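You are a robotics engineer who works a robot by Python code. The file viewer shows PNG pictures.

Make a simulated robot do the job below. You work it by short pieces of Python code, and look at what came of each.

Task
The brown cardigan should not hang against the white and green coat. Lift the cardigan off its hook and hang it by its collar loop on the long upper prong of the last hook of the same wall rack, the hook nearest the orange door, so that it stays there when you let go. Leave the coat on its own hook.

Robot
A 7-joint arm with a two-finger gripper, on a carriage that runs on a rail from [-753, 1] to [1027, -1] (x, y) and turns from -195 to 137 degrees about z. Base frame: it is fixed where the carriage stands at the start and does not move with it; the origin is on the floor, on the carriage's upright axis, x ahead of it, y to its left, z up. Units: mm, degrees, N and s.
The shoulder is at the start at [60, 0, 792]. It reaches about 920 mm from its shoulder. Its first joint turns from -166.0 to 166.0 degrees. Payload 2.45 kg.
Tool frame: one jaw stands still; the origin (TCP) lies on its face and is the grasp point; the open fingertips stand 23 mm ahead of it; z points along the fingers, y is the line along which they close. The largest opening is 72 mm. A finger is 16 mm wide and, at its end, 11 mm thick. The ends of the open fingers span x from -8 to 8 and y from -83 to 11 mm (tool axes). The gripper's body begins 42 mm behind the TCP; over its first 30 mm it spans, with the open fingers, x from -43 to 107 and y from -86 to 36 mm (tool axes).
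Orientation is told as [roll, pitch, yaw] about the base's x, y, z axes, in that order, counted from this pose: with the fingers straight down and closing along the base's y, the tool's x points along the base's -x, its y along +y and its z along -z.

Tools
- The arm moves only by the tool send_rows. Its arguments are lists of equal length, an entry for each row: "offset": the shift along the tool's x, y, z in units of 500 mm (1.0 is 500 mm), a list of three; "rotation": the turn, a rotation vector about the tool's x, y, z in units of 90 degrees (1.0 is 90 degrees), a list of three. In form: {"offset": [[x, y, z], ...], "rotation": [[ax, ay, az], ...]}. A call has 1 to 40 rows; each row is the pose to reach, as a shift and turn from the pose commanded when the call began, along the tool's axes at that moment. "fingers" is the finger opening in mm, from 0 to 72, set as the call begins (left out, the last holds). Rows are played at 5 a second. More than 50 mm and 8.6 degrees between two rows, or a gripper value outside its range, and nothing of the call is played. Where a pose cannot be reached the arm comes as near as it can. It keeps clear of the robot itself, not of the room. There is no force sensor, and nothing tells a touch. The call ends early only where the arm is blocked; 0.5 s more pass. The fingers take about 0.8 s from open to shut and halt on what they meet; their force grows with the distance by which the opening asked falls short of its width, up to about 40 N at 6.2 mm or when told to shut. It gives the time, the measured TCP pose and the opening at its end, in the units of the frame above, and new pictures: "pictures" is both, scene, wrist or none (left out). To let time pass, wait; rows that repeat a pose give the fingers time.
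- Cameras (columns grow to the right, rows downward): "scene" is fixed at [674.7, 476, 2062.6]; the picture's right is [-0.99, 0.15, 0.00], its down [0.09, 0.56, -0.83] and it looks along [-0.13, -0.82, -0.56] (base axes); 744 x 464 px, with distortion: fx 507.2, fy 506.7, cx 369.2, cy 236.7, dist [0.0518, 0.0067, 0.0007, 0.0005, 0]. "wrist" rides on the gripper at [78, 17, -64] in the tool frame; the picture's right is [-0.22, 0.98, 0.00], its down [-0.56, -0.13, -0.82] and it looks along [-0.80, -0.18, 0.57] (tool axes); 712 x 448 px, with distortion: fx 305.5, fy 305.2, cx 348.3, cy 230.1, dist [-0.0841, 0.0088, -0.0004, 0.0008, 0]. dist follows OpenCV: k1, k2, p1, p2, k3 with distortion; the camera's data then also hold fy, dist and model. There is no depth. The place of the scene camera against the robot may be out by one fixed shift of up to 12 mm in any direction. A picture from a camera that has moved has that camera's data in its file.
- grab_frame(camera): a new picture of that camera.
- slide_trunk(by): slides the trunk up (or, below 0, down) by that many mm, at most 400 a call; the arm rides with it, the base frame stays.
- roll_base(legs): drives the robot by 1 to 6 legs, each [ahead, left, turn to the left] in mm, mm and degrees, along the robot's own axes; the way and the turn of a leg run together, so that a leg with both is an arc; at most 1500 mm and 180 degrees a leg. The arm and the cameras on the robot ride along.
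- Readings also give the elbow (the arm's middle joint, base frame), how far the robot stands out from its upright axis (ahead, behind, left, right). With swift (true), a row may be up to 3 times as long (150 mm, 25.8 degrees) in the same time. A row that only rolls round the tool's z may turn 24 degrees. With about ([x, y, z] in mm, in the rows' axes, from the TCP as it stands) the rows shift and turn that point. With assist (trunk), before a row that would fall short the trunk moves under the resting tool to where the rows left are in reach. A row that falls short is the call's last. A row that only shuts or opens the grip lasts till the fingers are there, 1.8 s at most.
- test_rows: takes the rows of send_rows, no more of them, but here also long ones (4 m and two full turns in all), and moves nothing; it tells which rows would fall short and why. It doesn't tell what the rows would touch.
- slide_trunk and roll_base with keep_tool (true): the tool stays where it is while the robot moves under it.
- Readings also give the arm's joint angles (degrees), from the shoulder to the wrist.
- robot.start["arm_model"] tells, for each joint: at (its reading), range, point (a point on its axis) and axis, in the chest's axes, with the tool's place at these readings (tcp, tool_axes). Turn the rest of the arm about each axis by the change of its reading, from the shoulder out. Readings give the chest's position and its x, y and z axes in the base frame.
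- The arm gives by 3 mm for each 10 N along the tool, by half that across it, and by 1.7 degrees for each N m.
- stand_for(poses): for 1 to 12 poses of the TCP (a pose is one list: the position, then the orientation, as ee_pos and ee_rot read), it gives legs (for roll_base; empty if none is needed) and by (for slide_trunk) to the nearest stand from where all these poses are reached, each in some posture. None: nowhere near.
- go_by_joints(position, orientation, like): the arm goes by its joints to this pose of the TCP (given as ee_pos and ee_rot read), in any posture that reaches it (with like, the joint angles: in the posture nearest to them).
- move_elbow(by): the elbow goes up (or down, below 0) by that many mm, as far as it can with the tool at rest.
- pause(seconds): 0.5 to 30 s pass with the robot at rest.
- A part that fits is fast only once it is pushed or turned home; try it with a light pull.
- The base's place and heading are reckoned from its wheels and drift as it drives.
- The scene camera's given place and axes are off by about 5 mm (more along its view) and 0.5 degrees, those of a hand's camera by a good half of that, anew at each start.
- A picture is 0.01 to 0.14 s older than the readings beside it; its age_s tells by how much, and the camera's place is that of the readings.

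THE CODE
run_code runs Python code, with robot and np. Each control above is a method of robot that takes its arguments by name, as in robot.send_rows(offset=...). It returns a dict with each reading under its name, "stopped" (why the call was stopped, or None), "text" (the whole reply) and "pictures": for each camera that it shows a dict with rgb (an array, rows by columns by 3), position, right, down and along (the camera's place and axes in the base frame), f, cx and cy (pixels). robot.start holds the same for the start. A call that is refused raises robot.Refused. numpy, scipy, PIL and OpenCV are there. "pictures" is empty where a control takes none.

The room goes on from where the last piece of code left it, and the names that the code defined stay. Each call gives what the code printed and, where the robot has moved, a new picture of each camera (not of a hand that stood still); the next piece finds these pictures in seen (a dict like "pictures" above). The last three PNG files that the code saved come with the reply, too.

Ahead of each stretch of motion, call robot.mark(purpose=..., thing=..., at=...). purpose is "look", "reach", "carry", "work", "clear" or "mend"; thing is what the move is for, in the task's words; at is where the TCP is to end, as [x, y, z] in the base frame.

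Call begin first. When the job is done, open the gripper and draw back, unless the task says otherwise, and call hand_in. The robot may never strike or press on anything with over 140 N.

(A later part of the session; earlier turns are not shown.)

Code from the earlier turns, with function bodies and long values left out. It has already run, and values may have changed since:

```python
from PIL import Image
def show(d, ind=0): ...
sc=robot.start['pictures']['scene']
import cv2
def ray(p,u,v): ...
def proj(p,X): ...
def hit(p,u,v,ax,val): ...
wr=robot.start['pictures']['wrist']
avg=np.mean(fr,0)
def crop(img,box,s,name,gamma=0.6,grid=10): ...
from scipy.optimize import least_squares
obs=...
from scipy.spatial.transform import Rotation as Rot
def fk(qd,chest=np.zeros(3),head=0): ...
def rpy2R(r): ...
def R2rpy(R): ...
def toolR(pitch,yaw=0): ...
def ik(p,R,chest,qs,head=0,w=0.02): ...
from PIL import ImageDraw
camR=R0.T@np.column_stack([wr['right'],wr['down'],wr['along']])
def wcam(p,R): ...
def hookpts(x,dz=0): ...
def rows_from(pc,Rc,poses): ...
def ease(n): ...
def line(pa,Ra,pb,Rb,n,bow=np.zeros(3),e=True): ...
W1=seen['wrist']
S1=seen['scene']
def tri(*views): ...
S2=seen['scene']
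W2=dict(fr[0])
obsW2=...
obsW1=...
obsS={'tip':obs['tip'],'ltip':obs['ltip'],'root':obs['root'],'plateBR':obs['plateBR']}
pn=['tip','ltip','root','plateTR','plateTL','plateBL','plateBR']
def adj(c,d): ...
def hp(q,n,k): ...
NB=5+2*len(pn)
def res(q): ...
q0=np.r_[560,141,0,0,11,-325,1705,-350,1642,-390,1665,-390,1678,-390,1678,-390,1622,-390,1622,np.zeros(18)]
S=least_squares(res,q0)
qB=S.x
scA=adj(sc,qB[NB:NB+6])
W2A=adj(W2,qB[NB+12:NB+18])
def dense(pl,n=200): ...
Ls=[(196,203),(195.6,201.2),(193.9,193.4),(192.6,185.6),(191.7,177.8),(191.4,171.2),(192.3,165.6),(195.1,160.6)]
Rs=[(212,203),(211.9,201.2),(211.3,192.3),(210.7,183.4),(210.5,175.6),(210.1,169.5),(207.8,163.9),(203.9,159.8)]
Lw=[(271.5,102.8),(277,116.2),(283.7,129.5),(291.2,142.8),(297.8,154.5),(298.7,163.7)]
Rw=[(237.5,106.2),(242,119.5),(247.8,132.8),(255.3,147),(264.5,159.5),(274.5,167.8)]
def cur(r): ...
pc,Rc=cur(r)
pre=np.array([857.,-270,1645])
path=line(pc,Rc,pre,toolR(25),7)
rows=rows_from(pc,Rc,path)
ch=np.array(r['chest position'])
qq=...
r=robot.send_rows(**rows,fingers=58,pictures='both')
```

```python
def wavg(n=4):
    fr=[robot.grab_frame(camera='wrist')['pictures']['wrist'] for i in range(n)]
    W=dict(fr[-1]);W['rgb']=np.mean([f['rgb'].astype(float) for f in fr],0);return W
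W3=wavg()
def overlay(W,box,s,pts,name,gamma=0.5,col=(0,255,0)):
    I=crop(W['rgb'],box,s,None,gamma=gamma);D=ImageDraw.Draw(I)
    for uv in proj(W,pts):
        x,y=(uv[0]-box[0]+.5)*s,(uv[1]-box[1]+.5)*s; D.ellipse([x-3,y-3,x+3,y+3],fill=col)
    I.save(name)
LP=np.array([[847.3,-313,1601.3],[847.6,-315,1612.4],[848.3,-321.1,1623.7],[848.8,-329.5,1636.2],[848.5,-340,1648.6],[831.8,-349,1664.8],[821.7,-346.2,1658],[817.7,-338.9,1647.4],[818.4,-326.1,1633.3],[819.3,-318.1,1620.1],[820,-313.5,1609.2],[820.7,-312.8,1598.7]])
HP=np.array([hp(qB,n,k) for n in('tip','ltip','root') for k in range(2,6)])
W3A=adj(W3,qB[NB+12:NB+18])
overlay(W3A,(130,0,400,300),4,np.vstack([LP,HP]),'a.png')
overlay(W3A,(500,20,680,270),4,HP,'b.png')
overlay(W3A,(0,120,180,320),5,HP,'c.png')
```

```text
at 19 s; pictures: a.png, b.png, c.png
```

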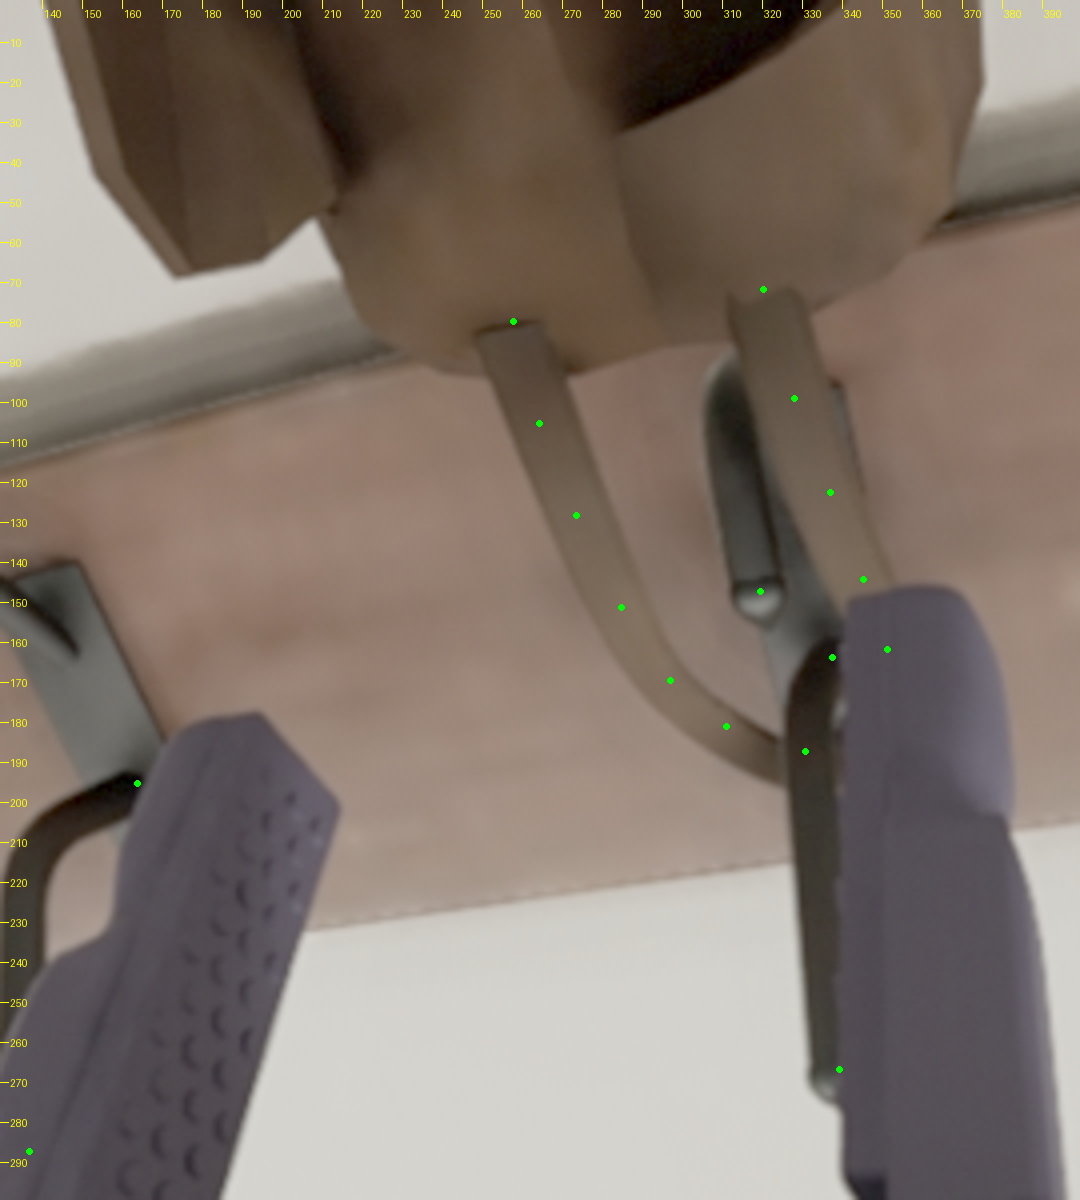

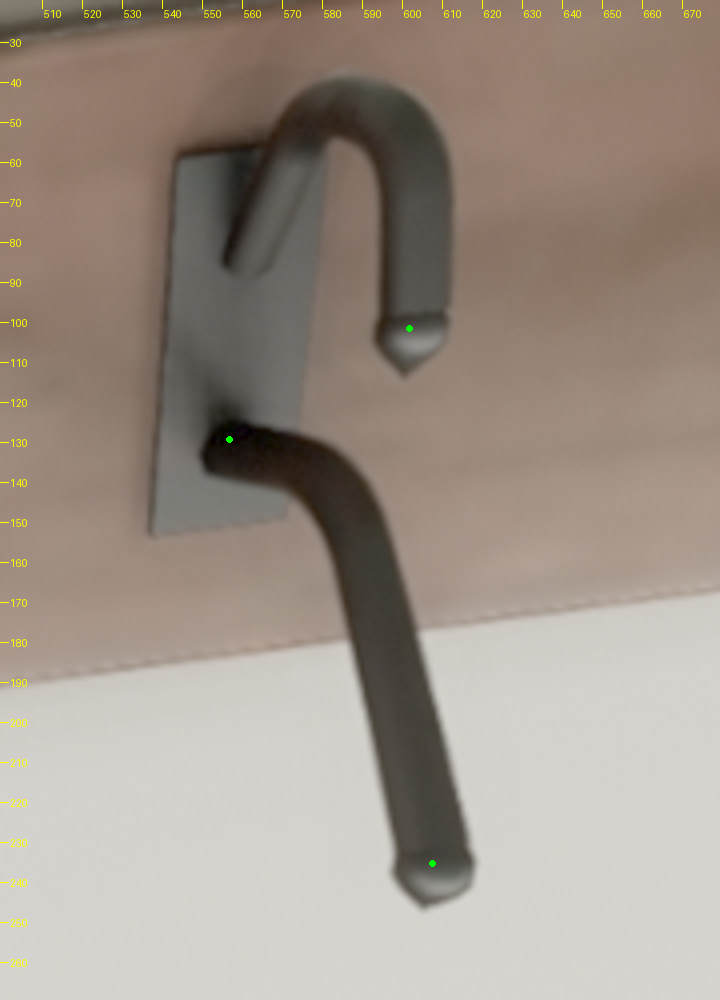

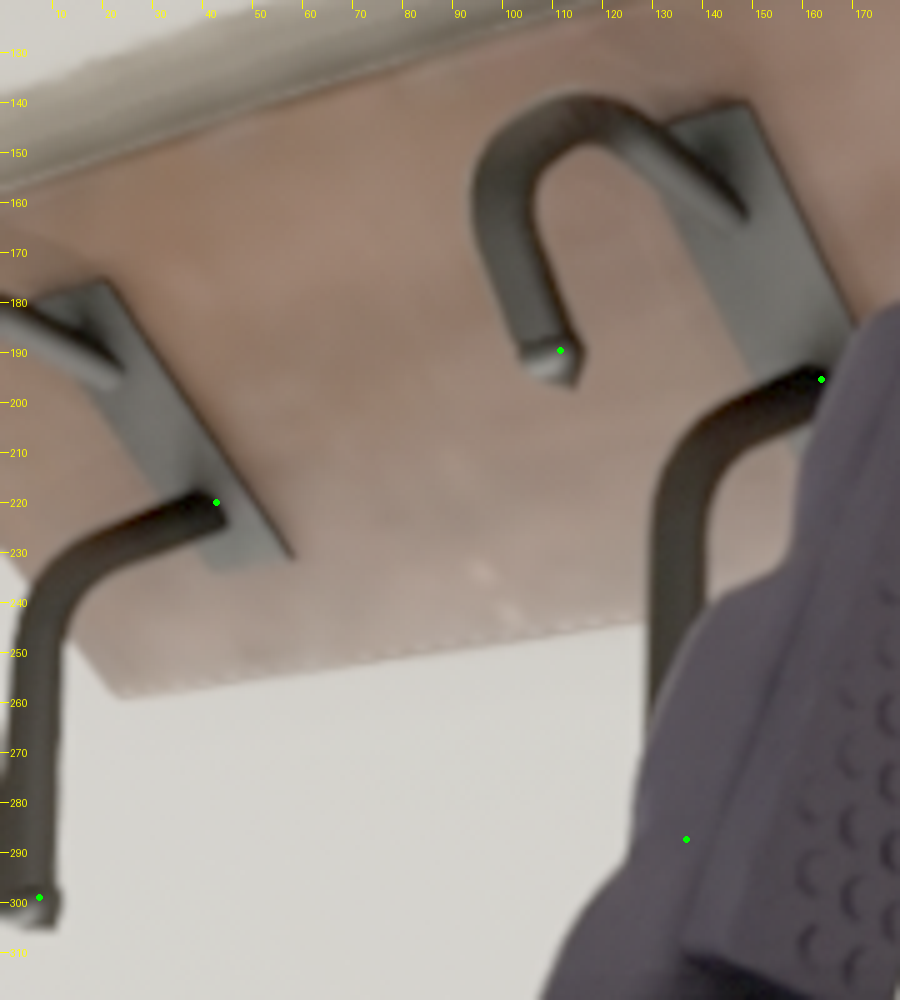

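```python
pc,Rc=cur(r)
F=np.array([[x,y,z] for x in(8,-8) for y in(0,-58.1) for z in(23,0,-20)])
overlay(W3,(90,130,420,350),4,pc+F@Rc.T,'a.png')
print(Rc.T@(W3['position']-pc))
```

```text
[ 78.55937915  15.79422457 -66.30675997]
at 19 s; pictures: a.png
```

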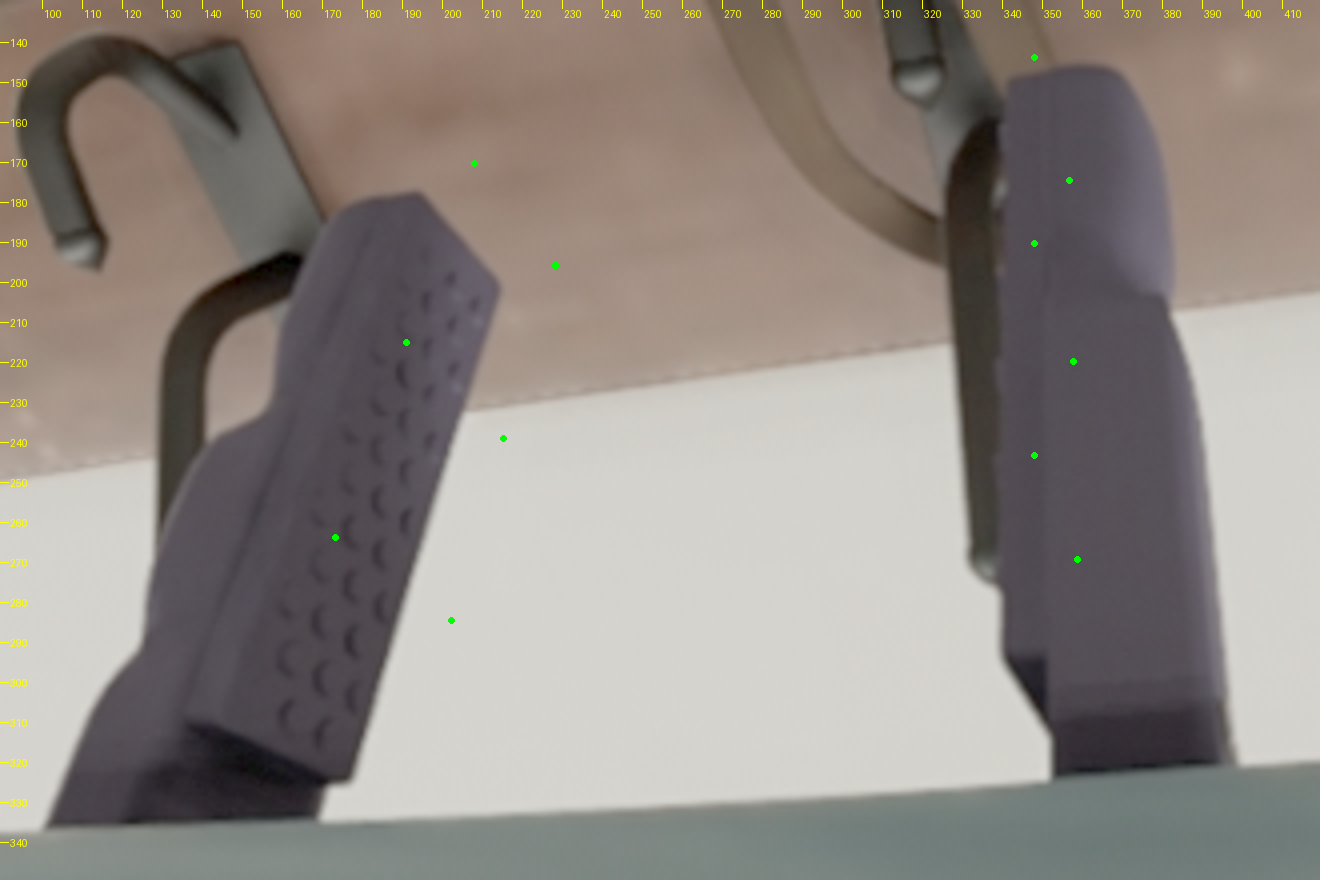

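```python
def tcam(d):
    c=dict(wr);c['position']=np.array([78,17,-64.]);c['right'],c['down'],c['along']=camR.T
    return adj(c,d)
fo=[((8,0,23),(341.5,149)),((8,-58.1,23),(194,177.5)),((-8,-58.1,23),(214.3,201)),((8,-72,23),(165.5,183.3)),((-8,-72,23),(187.5,206))]
def res(d):
    c=tcam(d);r_=[]
    for X,uv in fo: r_+=list(proj(c,X)[0]-uv)
    r_.append(proj(c,(8,0,-30))[0][0]-340.3)
    return r_+list(d[:3]/3)+list(d[3:]/0.3)
S=least_squares(res,np.zeros(6));dT=S.x;print(dT.round(2),S.fun.round(1))
TC=tcam(dT)
def tool_from_cam(W):
    Rw=np.column_stack([W['right'],W['down'],W['along']]);Rt=np.column_stack([TC['right'],TC['down'],TC['along']])
    R=Rw@Rt.T; return W['position']-R@TC['position'],R
pT,RT=tool_from_cam(W3A);print(pT,R2rpy(RT),pc)
print(((LP-pT)@RT).round(1))
print(((np.array([hp(qB,n,3) for n in('tip','ltip','root')])-pT)@RT).round(1))
```

```text
[-2.66 -0.28  4.47 -0.23 -0.12 -0.32] [-0.2 -0.4 -0.1 -1.2  2.1  1.5 -1.4 -1.   1.1  1.2 -0.8 -0.9 -0.1  1.5
 -0.8 -0.4 -1.1]
[ 854.32164797 -264.11523983 1643.03160415] [  0.41918738 -64.75253797 -90.61626851] [ 855.8 -271.5 1643.5]
[[ 16.9  -6.9  62. ]
 [  6.   -6.6  59.1]
 [ -6.8  -5.8  59.8]
 [-21.7  -5.3  62.1]
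 [-37.4  -5.5  66.3]
 [-56.  -22.1  67.5]
 [-48.7 -32.2  67.9]
 [-36.  -36.3  65.9]
 [-17.8 -35.7  60.3]
 [ -2.4 -34.9  58.7]
 [  9.4 -34.2  59.2]
 [ 19.2 -33.6  63. ]]
[[-72.  -20.1  21.3]
 [-25.7 -20.2  68.5]
 [-63.  -20.   95.2]]
at 19 s; pictures: none, as the robot has not moved
```

```python
offs=np.array([[-0.4,1.2,8],[-1,2.2,20],[-1.5,2.2,33],[-2,0.8,43],[-2,-1.3,47]])
r=robot.send_rows(offset=(offs/500).tolist(),rotation=[[0,0,0]]*5,pictures='wrist'); print(r['text'])
W4=r['pictures']['wrist']
crop(W4['rgb'].astype(float),(90,0,450,350),3,'a.png',gamma=0.5,grid=20)
if r['stopped'] is None:
    r=robot.send_rows(offset=[[0,0,0]],rotation=[[0,0,0]],fingers=28,pictures='wrist'); print(r['text'])
    W5=r['pictures']['wrist']
    crop(W5['rgb'].astype(float),(90,0,450,350),3,'b.png',gamma=0.5,grid=20)
```

```text
time: 20.7
ee_pos: [854.8, -313.9, 1626.7]
ee_rot: [-0.2, -65.0, -89.8]
finger_gap: 58.1
joint angles: [10.0, -6.5, -21.0, 64.5, -82.9, 95.0, 18.8]
elbow: [637.4, -12.2, 1500.7]
joints allow a turn about the tool's z of: [150.0, -190.0]
trunk travel left (down, up): [-577.0, 13.0]
robot x, y, heading: [594.1, 3.0, 0.6]
stands out: [649.0, 1554.0, 227.0, 339.0]
chest position: [589.7, -0.7, 1094.2]
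chest axes: [[1.0, 0.0093, -0.0001], [-0.0093, 1.0, 0.0], [0.0001, 0.0, 1.0]]
time: 21.4
ee_pos: [854.3, -314.0, 1626.6]
ee_rot: [-0.1, -65.0, -89.9]
finger_gap: 36.5
joint angles: [10.0, -6.5, -20.9, 64.5, -82.9, 95.0, 18.9]
elbow: [637.4, -12.2, 1500.7]
joints allow a turn about the tool's z of: [150.0, -190.0]
trunk travel left (down, up): [-577.0, 13.0]
robot x, y, heading: [594.1, 3.0, 0.6]
stands out: [649.0, 1554.0, 227.0, 339.0]
chest position: [589.5, -0.8, 1094.2]
chest axes: [[1.0, 0.0092, 0.0001], [-0.0092, 1.0, 0.0], [-0.0001, 0.0, 1.0]]
at 21 s; pictures: scene, wrist, a.png, b.png
```

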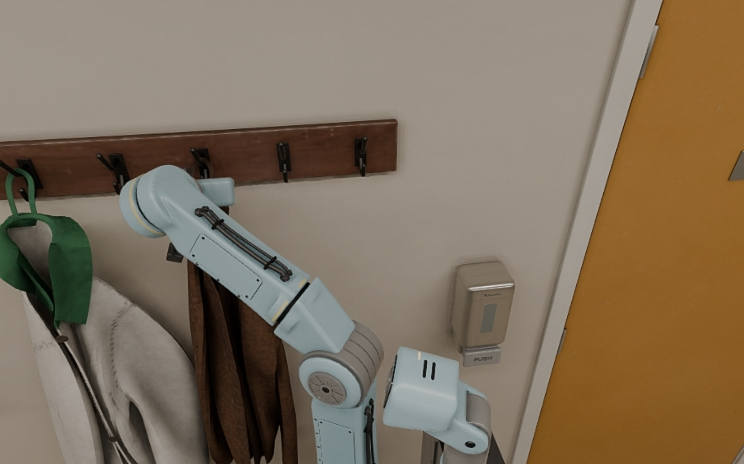

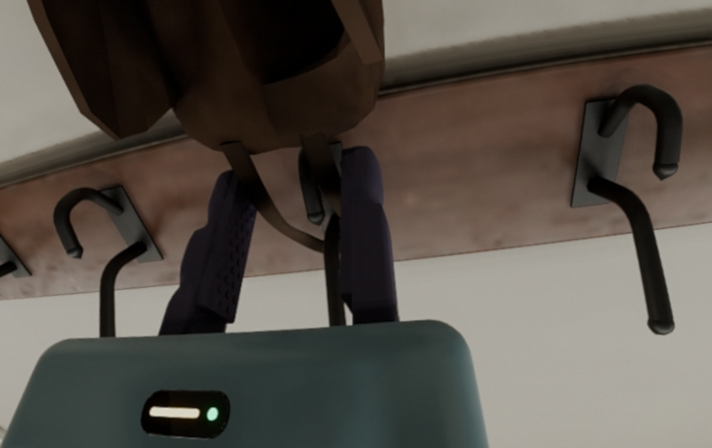

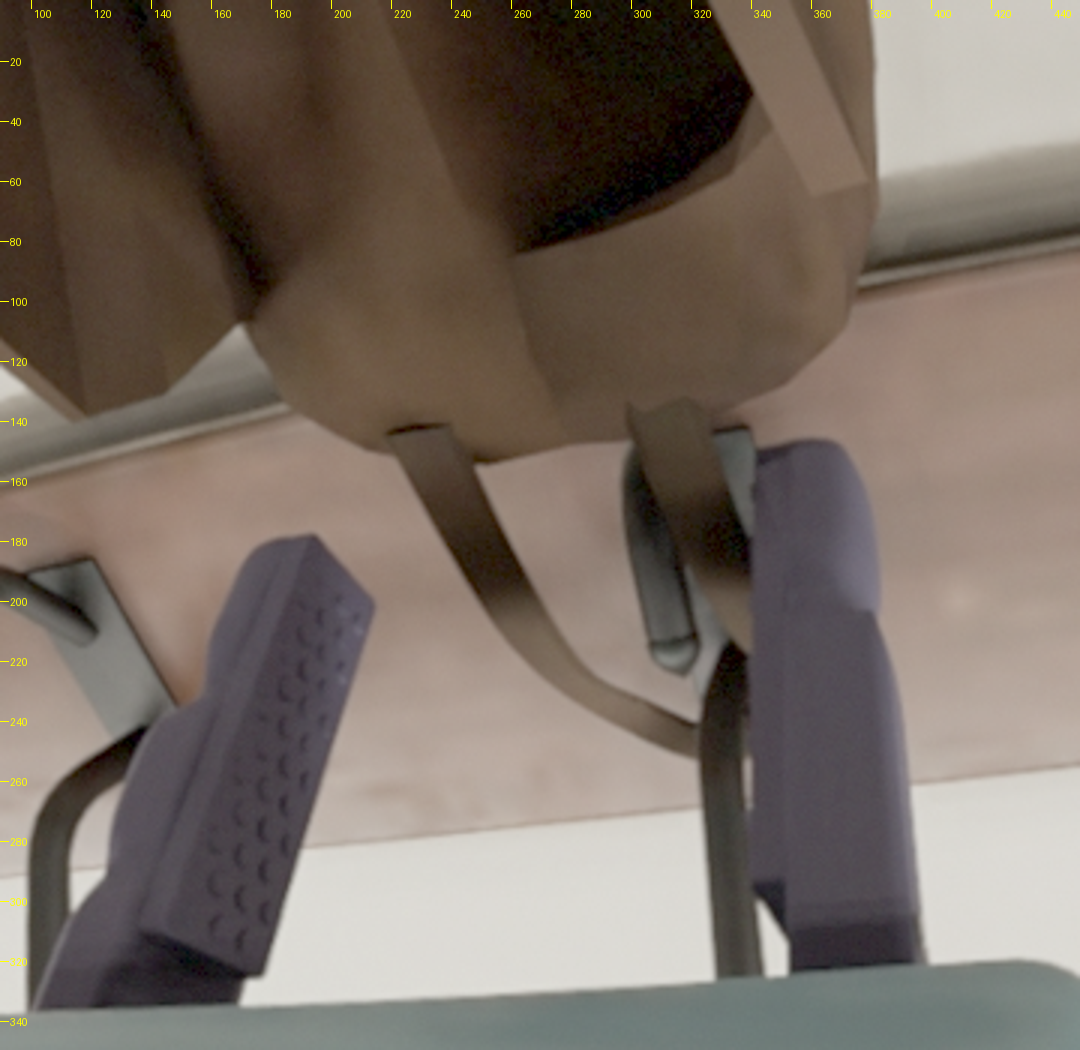

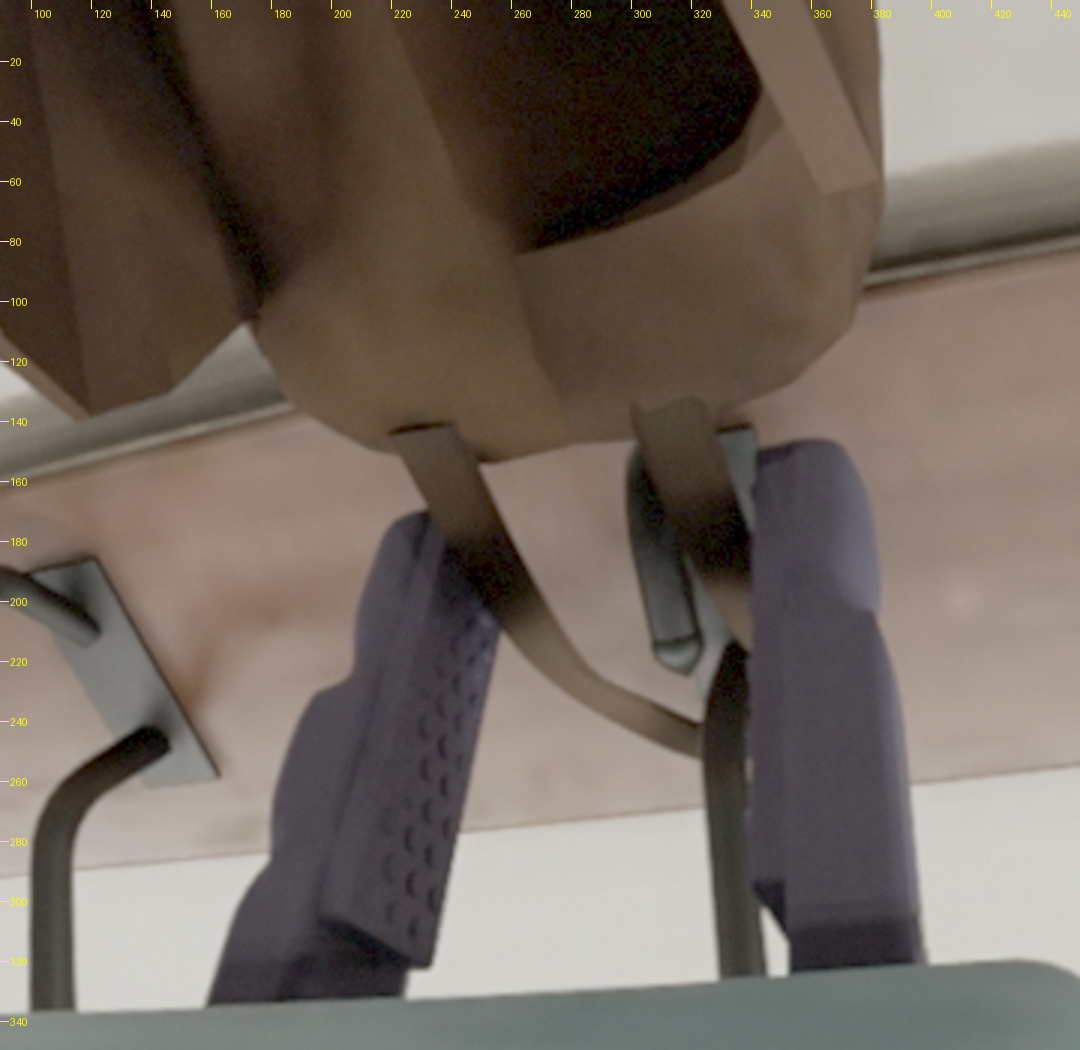

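```python
W5=wavg();W5A=adj(W5,qB[NB+12:NB+18])
pT,RT=tool_from_cam(W5A);print(pT,R2rpy(RT))
LT=(LP-pT)@RT;print(LT.round(1))
I=crop(W5['rgb'],(170,110,400,340),5,None,gamma=0.45);D=ImageDraw.Draw(I)
def dots(c,pts,col,box,s):
    for uv in proj(c,pts):
        x,y=(uv[0]-box[0]+.5)*s,(uv[1]-box[1]+.5)*s; D.ellipse([x-3,y-3,x+3,y+3],fill=col)
dots(W5A,LP,(0,255,0),(170,110),5);dots(W5A,HP,(0,255,255),(170,110),5)
dots(TC,[[x,y,z] for x in(8,-8) for y in(0,-36.5) for z in(23,12,0,-20)],(255,0,0),(170,110),5)
I.save('a.png')
for n,a,b,c in [('legbot -x',(237.3,105),(256.5,81),(230.5,142.5)),('legbot +x',(271.8,101.5),(320,73),(313,134))]:
    X,e=tri((W2A,a),(W3A,b),(W5A,c));print(n,X.round(1),e,((X-pT)@RT).round(1))
```

```text
[ 852.6814346  -307.28671485 1625.20161935] [  0.40453876 -64.665018   -90.56773192]
[[ 19.1  -5.4  15.4]
 [  8.2  -5.1  12.5]
 [ -4.6  -4.3  13.1]
 [-19.5  -3.8  15.4]
 [-35.2  -4.   19.6]
 [-53.7 -20.6  20.8]
 [-46.4 -30.7  21.2]
 [-33.7 -34.8  19.1]
 [-15.5 -34.2  13.6]
 [ -0.2 -33.4  12. ]
 [ 11.7 -32.7  12.5]
 [ 21.5 -32.   16.4]]
legbot -x [ 816.3 -321.5 1598.5] [0.2, 0.6, 0.5] [ 17.9 -36.5  24.4]
legbot +x [ 844.9 -321.9 1601.4] [0.5, 0.6, 0.4] [15.2 -7.8 23.4]
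at 21 s; pictures: a.png
```

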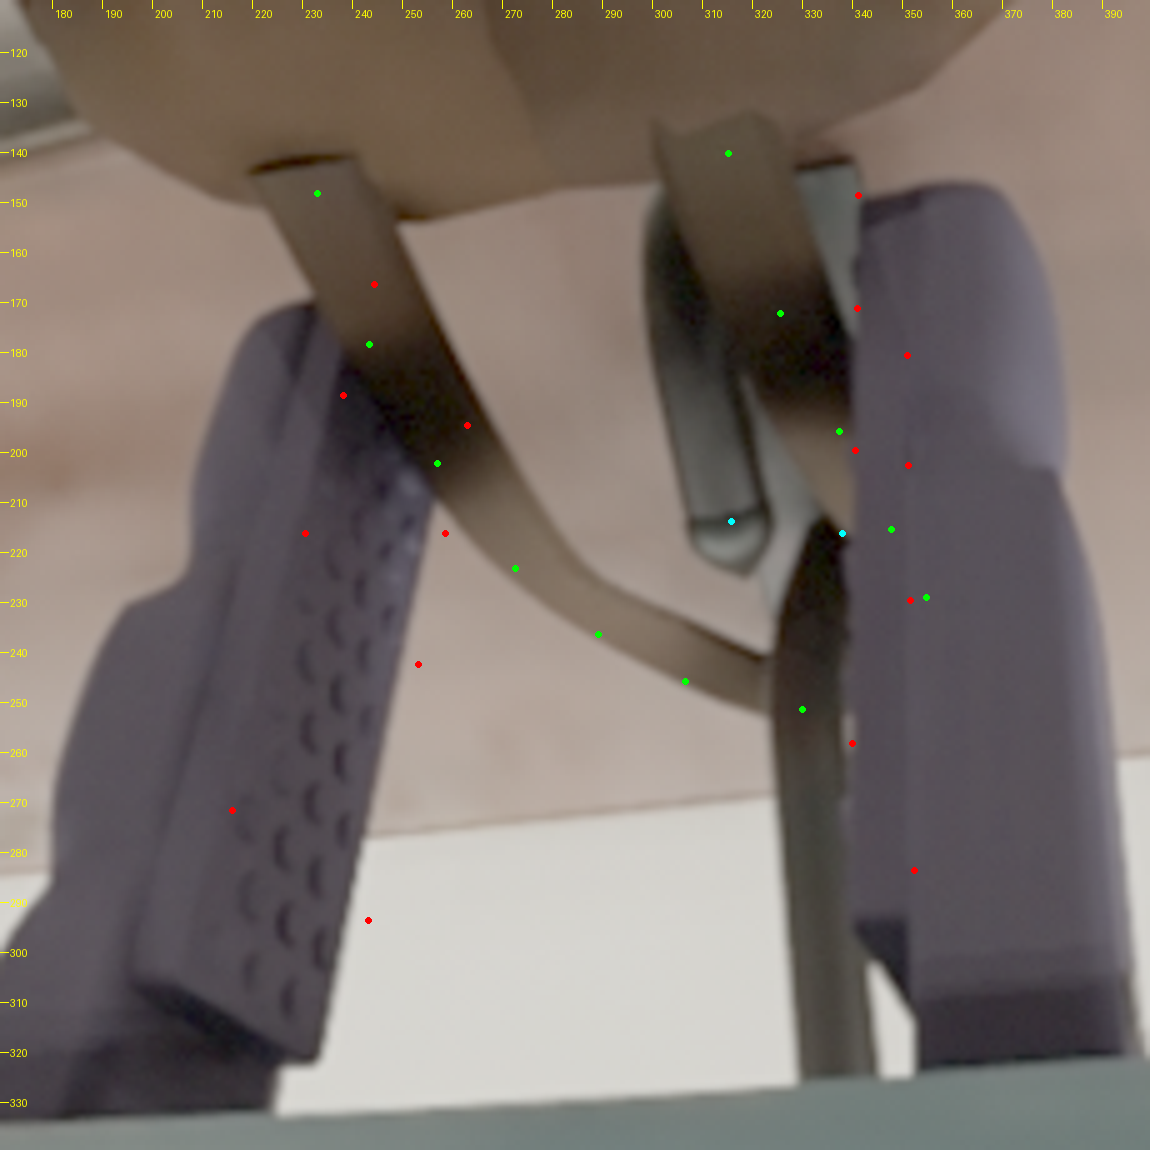

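```python
crop(W5['rgb'],(560,70,700,345),4,'a.png',gamma=0.5)
crop(W5['rgb'],(0,170,180,345),6,'b.png',gamma=0.5)
S5=seen['scene']
d=np.abs(S5['rgb'].astype(float)-avg).sum(2)
A_=np.hstack([np.array(crop(avg,(170,280,320,464),4,None)),np.array(crop(S5['rgb'].astype(float),(170,280,320,464),4,None))])
Image.fromarray(A_).save('c.png')
```

```text
at 21 s; pictures: a.png, b.png, c.png
```

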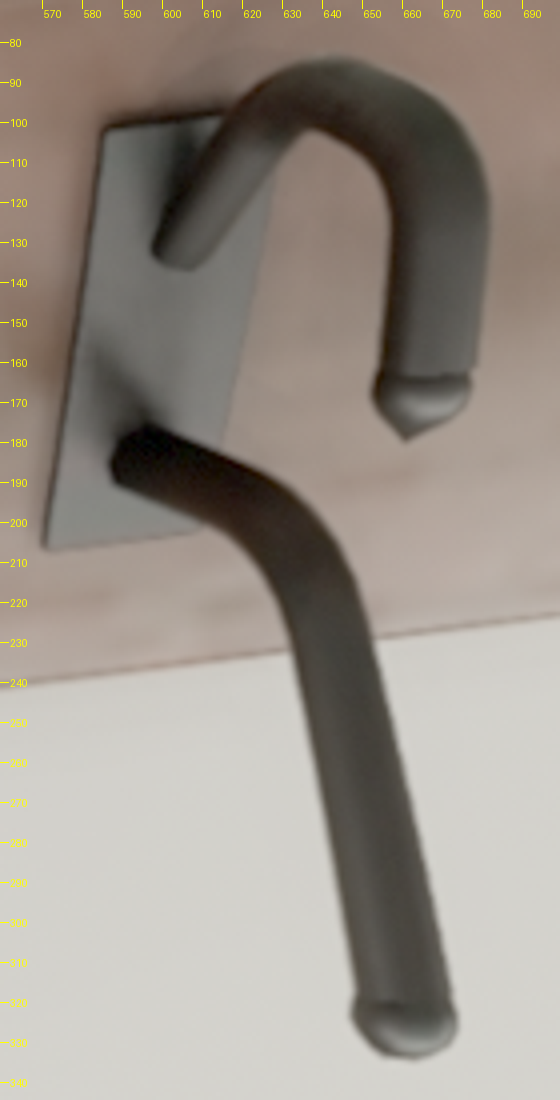

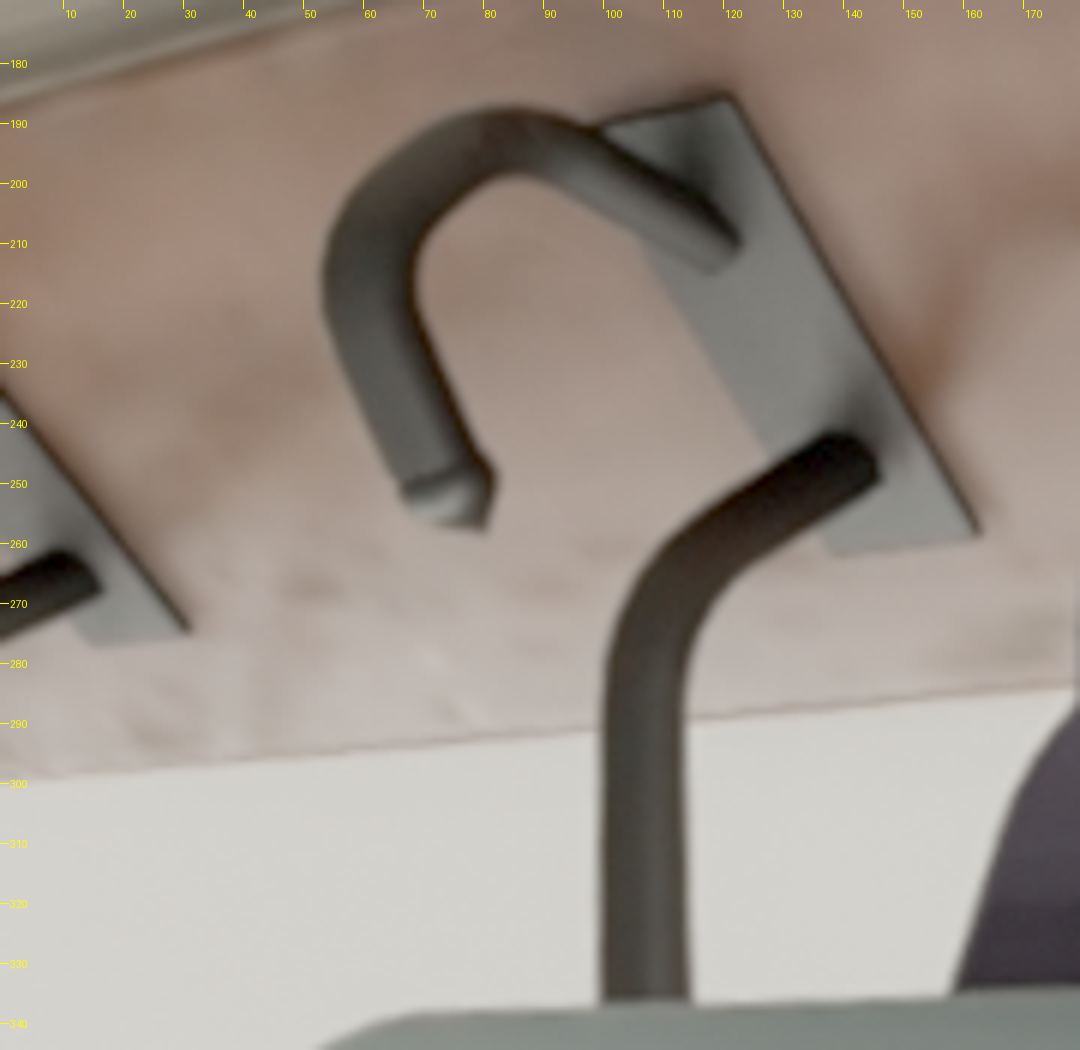

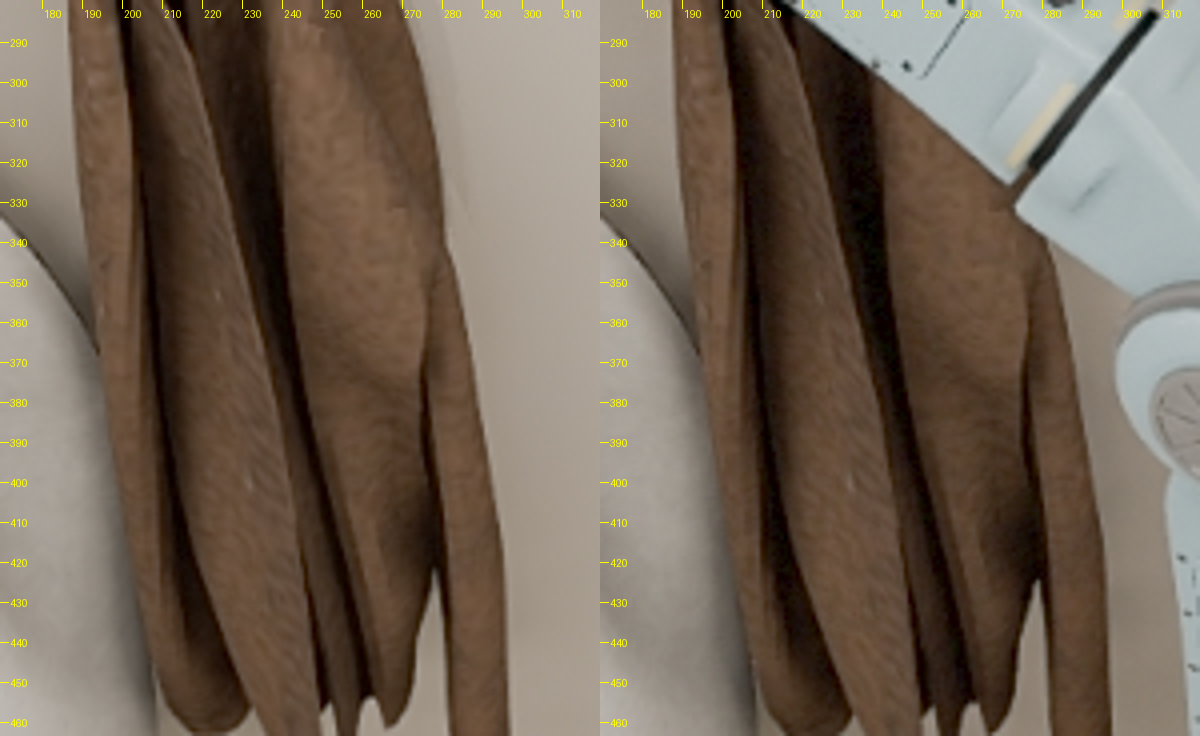

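```python
obsW3={'tip':{2:(607.8,237.3),3:(337.5,269.5),5:(6.5,300.5)},'ltip':{2:(602,103.7),3:(318.7,149),4:(109.7,191.2)},
'plateTR':{2:(536.6,153.5)},'plateBR':{2:(543.3,57.7)},'plateTL':{5:(58.6,231.3)},'plateBL':{4:(149,139.7),5:(20.8,174.8)}}
obsW5={'tip':{2:(660.6,324)},'ltip':{2:(664.8,167.3),3:(315.3,215.8),4:(74.3,251)},
'plateTR':{2:(570.2,206.8)},'plateBR':{2:(585.3,101)},'plateTL':{4:(163.3,258.5),5:(31.3,274.7)},'plateBL':{4:(120.8,184.6),3:(340.8,141.2)}}
def res(q):
    dS,d1,d2,d3,d5=[q[NB+6*i:NB+6*i+6] for i in range(5)]
    r=[]
    for c,o,w in[(adj(sc,dS),obsS,2.5),(adj(W1,d1),obsW1,1.5),(adj(W2,d2),obsW2,1.5),(adj(W3,d3),obsW3,1.2),(adj(W5,d5),obsW5,1.)]:
        for n in o:
            for k,uv in o[n].items(): r+=list((proj(c,hp(q,n,k))[0]-uv)*w*(0.5 if n=='root' else 1))
    r+=list(dS[:3]/9)+list(dS[3:]/0.5)+list(d1[:3]/np.array([4,2,1]))+list(d1[3:]/np.array([.3,.3,.6]))
    for d in(d2,d3,d5): r+=list(d[:3]/0.7)+list(d[3:]/0.4)
    r+=[q[2]/1.5,q[3]/0.1]
    return r
S=least_squares(res,np.r_[qB,np.zeros(12)]);qC=S.x
print(np.abs(S.fun).max(),qC[:5].round(2)); 
for n in pn: print(n,hp(qC,n,3).round(1),hp(qC,n,5).round(1))
print(qC[NB:].reshape(5,6).round(2))
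scA,_,W2A,W3A,W5A=[adj(c,qC[NB+6*i:NB+6*i+6]) for i,c in enumerate([sc,W1,W2,W3,W5])]
pT,RT=tool_from_cam(W5A)
for n,s,a,b,c in [('legbot -x',(212,203),(237.3,105),(256.5,81),(230.5,142.5)),('legbot +x',(196,202.7),(271.8,101.5),(320,73),(313,134)),('patch corner',(204.5,211.5),(251.5,79.5),(283.3,32.3),(262,84)),('flap',(224,213),(194,99),(173,69),(119,139)),('flap+',(180.5,228),(273,65),None,(370,61))]:
    v=[(scA,s),(W2A,a)]+([(W3A,b)] if b else [])
    X,e=tri(*v);print(n,X.round(1),e,'pred W5',proj(W5A,X)[0].round(1),c,((X-pT)@RT).round(1))
for y in(-310,-315,-320,-325):
    a,b=hit(W5A,230.5,142.5,1,y),hit(W5A,313,134,1,y);a3,b3=hit(W3A,256.5,81,1,y),hit(W3A,320,73,1,y)
    print(y,a.round(1),b.round(1),np.linalg.norm(a-b).round(1),np.linalg.norm(a3-b3).round(1),((a-pT)@RT).round(1),((b-pT)@RT).round(1))
def shift(a,b,box):
    g=lambda I:cv2.cvtColor(np.asarray(I,np.float32)[box[1]:box[3],box[0]:box[2]],cv2.COLOR_RGB2GRAY)
    M=np.eye(2,3,dtype=np.float32);_,M=cv2.findTransformECC(g(a),g(b),M,cv2.MOTION_TRANSLATION);return M[:,2].round(2)
for Sx in(S1,S2,S5): print(shift(avg,Sx['rgb'],(212,420,275,464)),shift(avg,Sx['rgb'],(340,115,410,185)))
```

```text
1.3604235375457756 [ 5.5337e+02  1.4006e+02 -3.4000e-01 -2.0000e-02  1.0690e+01]
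tip [ 833.5 -313.1 1699.3] [ 553.4 -312.4 1699.3]
ltip [ 833.5 -335.9 1637.5] [ 553.4 -335.3 1637.5]
root [ 833.5 -375.8 1659.9] [ 553.4 -375.2 1659.9]
plateTR [ 822.8 -377.4 1673.2] [ 542.7 -376.7 1673.2]
plateTL [ 844.2 -377.2 1673.1] [ 564.1 -376.5 1673.2]
plateBL [ 844.2 -377.1 1617. ] [ 564.1 -376.4 1617. ]
plateBR [ 822.8 -377.5 1616.7] [ 542.7 -376.8 1616.7]
[[-8.370e+00  1.210e+00 -1.224e+01  4.200e-01 -4.800e-01 -1.700e-01]
 [-2.600e-01  9.000e-02  1.400e-01  3.000e-02 -1.300e-01  2.800e-01]
 [ 1.000e-02  2.300e-01  6.000e-02 -1.200e-01 -1.700e-01  1.000e-02]
 [ 2.200e-01 -5.300e-01 -4.000e-02 -1.000e-02 -9.000e-02  4.000e-02]
 [-1.700e-01  2.800e-01 -1.000e-02  0.000e+00 -7.000e-02  8.000e-02]]
legbot -x [ 820.7 -311.1 1599. ] [0.1, 0.3, 0.2] pred W5 [232.2 150. ] (230.5, 142.5) [ 21.8 -31.8  15. ]
legbot +x [ 847.1 -312.3 1601.7] [0.3, 0.2, 0.2] pred W5 [315.4 141.9] (313, 134) [18.9 -5.4 14.9]
patch corner [ 836.7 -311.2 1584.1] [0.8, 0.3, 0.6] pred W5 [264.2  88.8] (262, 84) [ 35.3 -15.9  21.4]
flap [ 800.3 -290.2 1588.7] [0.9, 0.4, 0.5] pred W5 [116.2 149.9] (119, 139) [ 40.  -52.3   0.5]
flap+ [ 869.7 -265.6 1582.5] [0.1, 0.1] pred W5 [379.9  55.8] (370, 61) [ 56.3  17.  -19.2]
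-310 [ 821.7 -310.  1596.4] [ 847.6 -310.  1598.9] 26.0 26.5 [ 24.6 -30.9  15.1] [22.5 -5.  14. ]
-315 [ 819.  -315.  1597.2] [ 846.3 -315.  1599.8] 27.5 27.6 [ 21.7 -33.5  19.3] [19.5 -6.2 18.1]
-320 [ 816.3 -320.  1598. ] [ 845.1 -320.  1600.7] 28.9 28.6 [ 18.9 -36.2  23.5] [16.5 -7.4 22.3]
-325 [ 813.6 -325.  1598.8] [ 843.9 -325.  1601.6] 30.4 29.6 [ 16.  -38.9  27.7] [13.6 -8.6 26.4]
[-0.01  0.01] [0.02 0.06]
[0.04 0.32] [-0.12  0.18]
[0.52 1.84] [-0.11  0.19]
at 21 s; pictures: none, as the robot has not moved
```

```python
for uv in [(594,183),(612,189),(628,198),(637,212),(642,230),(651,275),(660.6,324)]: print(hit(W5A,*uv,0,hp(qC,'tip',2)[0]).round(1))
pg,Rg=cur(r)
robot.mark(purpose='carry',thing='brown cardigan',at=[574,-314,1627])
wp=[(0.5,4),(2,11),(5,19),(10,26)]
rows=rows_from(pg,Rg,[(pg+np.array([0,a,b]),Rg) for a,b in wp])
r=robot.send_rows(**rows,fingers=20,pictures='both'); print(r['text'])
W6=wavg()
A_=np.hstack([np.array(crop(W5['rgb'],(170,60,400,340),3,None,gamma=0.45,grid=20)),np.array(crop(W6['rgb'],(170,60,400,340),3,None,gamma=0.45,grid=20))])
Image.fromarray(A_).save('a.png')
```

```text
[ 973.5 -377.5 1660.5]
[ 973.5 -363.1 1657.8]
[ 973.5 -351.4 1657.4]
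[ 973.5 -344.1 1660.9]
[ 973.5 -338.6 1667. ]
[ 973.5 -326.7 1682.7]
[ 973.5 -313.5 1699.1]
time: 22.8
ee_pos: [854.4, -302.5, 1652.4]
ee_rot: [0.0, -64.9, -90.0]
finger_gap: 36.5
joint angles: [10.4, -4.2, -20.4, 56.6, -83.8, 100.2, 12.3]
elbow: [651.2, -11.5, 1504.2]
joints allow a turn about the tool's z of: [160.0, -180.0]
trunk travel left (down, up): [-577.0, 13.0]
robot x, y, heading: [594.1, 3.0, 0.6]
stands out: [649.0, 1554.0, 227.0, 328.0]
chest position: [589.5, -0.8, 1094.6]
chest axes: [[1.0, 0.0095, 0.0001], [-0.0095, 1.0, 0.0], [-0.0001, 0.0, 1.0]]
at 23 s; pictures: scene, wrist, a.png
```

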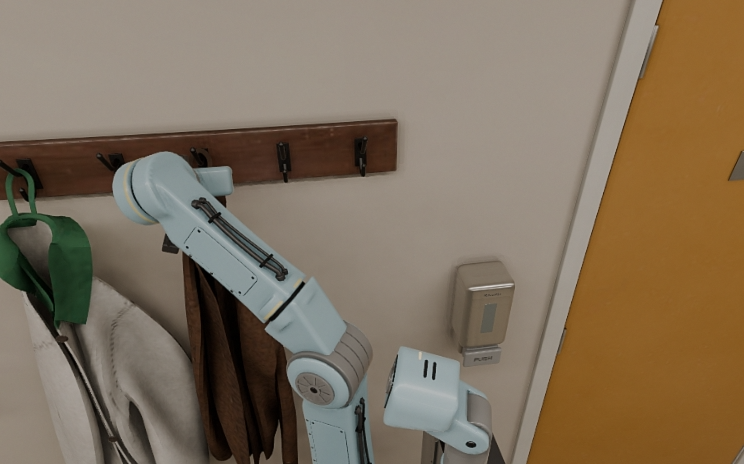

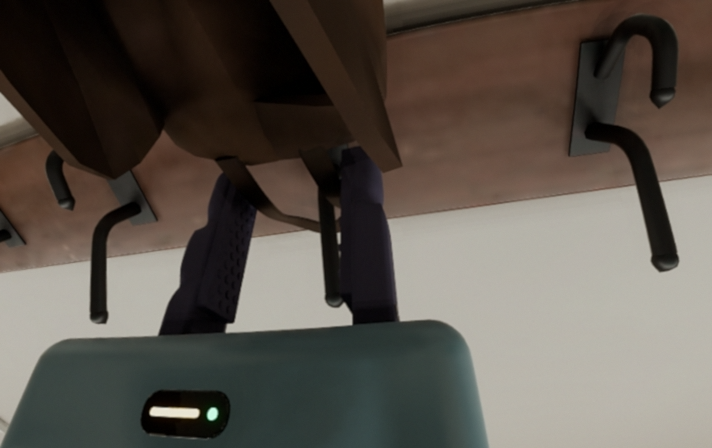

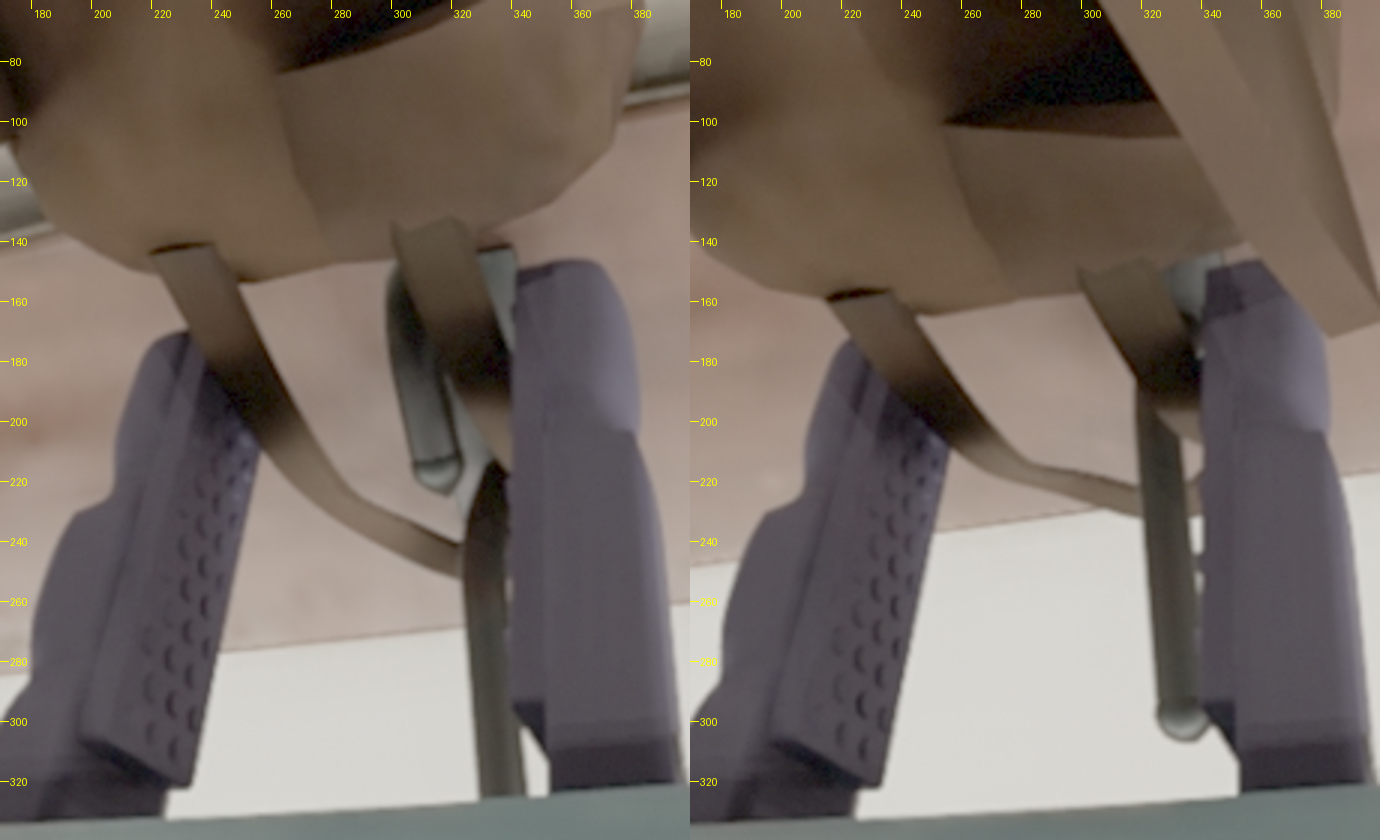

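```python
crop(W6['rgb'],(0,0,420,340),3,'a.png',gamma=0.45,grid=20)
crop(W6['rgb'],(200,130,380,320),6,'b.png',gamma=0.45)
S6=seen['scene']
A_=np.hstack([np.array(crop(S5['rgb'].astype(float),(150,140,320,464),3,None)),np.array(crop(S6['rgb'].astype(float),(150,140,320,464),3,None))])
Image.fromarray(A_).save('c.png')
# rigid model of the loop in its first hanging pose
def leg3d(s_,w_):
    out=[]
    for uv in w_:
        c=[tri((scA,a),(W2A,uv)) for a in dense(s_,80)]
        out.append(min(c,key=lambda x:x[1][0])[0])
    return np.array(out)
Lp=leg3d(Ls,Lw[1:5]);Rp=leg3d(Rs,Rw[1:6])
top=tri((scA,(200,159)),(W2A,(287,172)))[0]
MOD=np.vstack([[847.1,-312.3,1601.7],Lp,[843.5,-345,1659.5],top,Rp[::-1],[820.7,-311.1,1599.]])
print(MOD.round(1))
```

```text
[[ 847.1 -312.3 1601.7]
 [ 847.4 -314.2 1612.8]
 [ 848.  -320.2 1624.1]
 [ 848.5 -328.6 1636.6]
 [ 848.2 -339.  1649. ]
 [ 843.5 -345.  1659.5]
 [ 831.5 -347.9 1665.3]
 [ 821.4 -345.2 1658.4]
 [ 817.4 -337.9 1647.9]
 [ 818.1 -325.2 1633.7]
 [ 818.8 -318.2 1620.8]
 [ 819.8 -312.7 1609.6]
 [ 820.7 -311.1 1599. ]]
at 23 s; pictures: a.png, b.png, c.png
```

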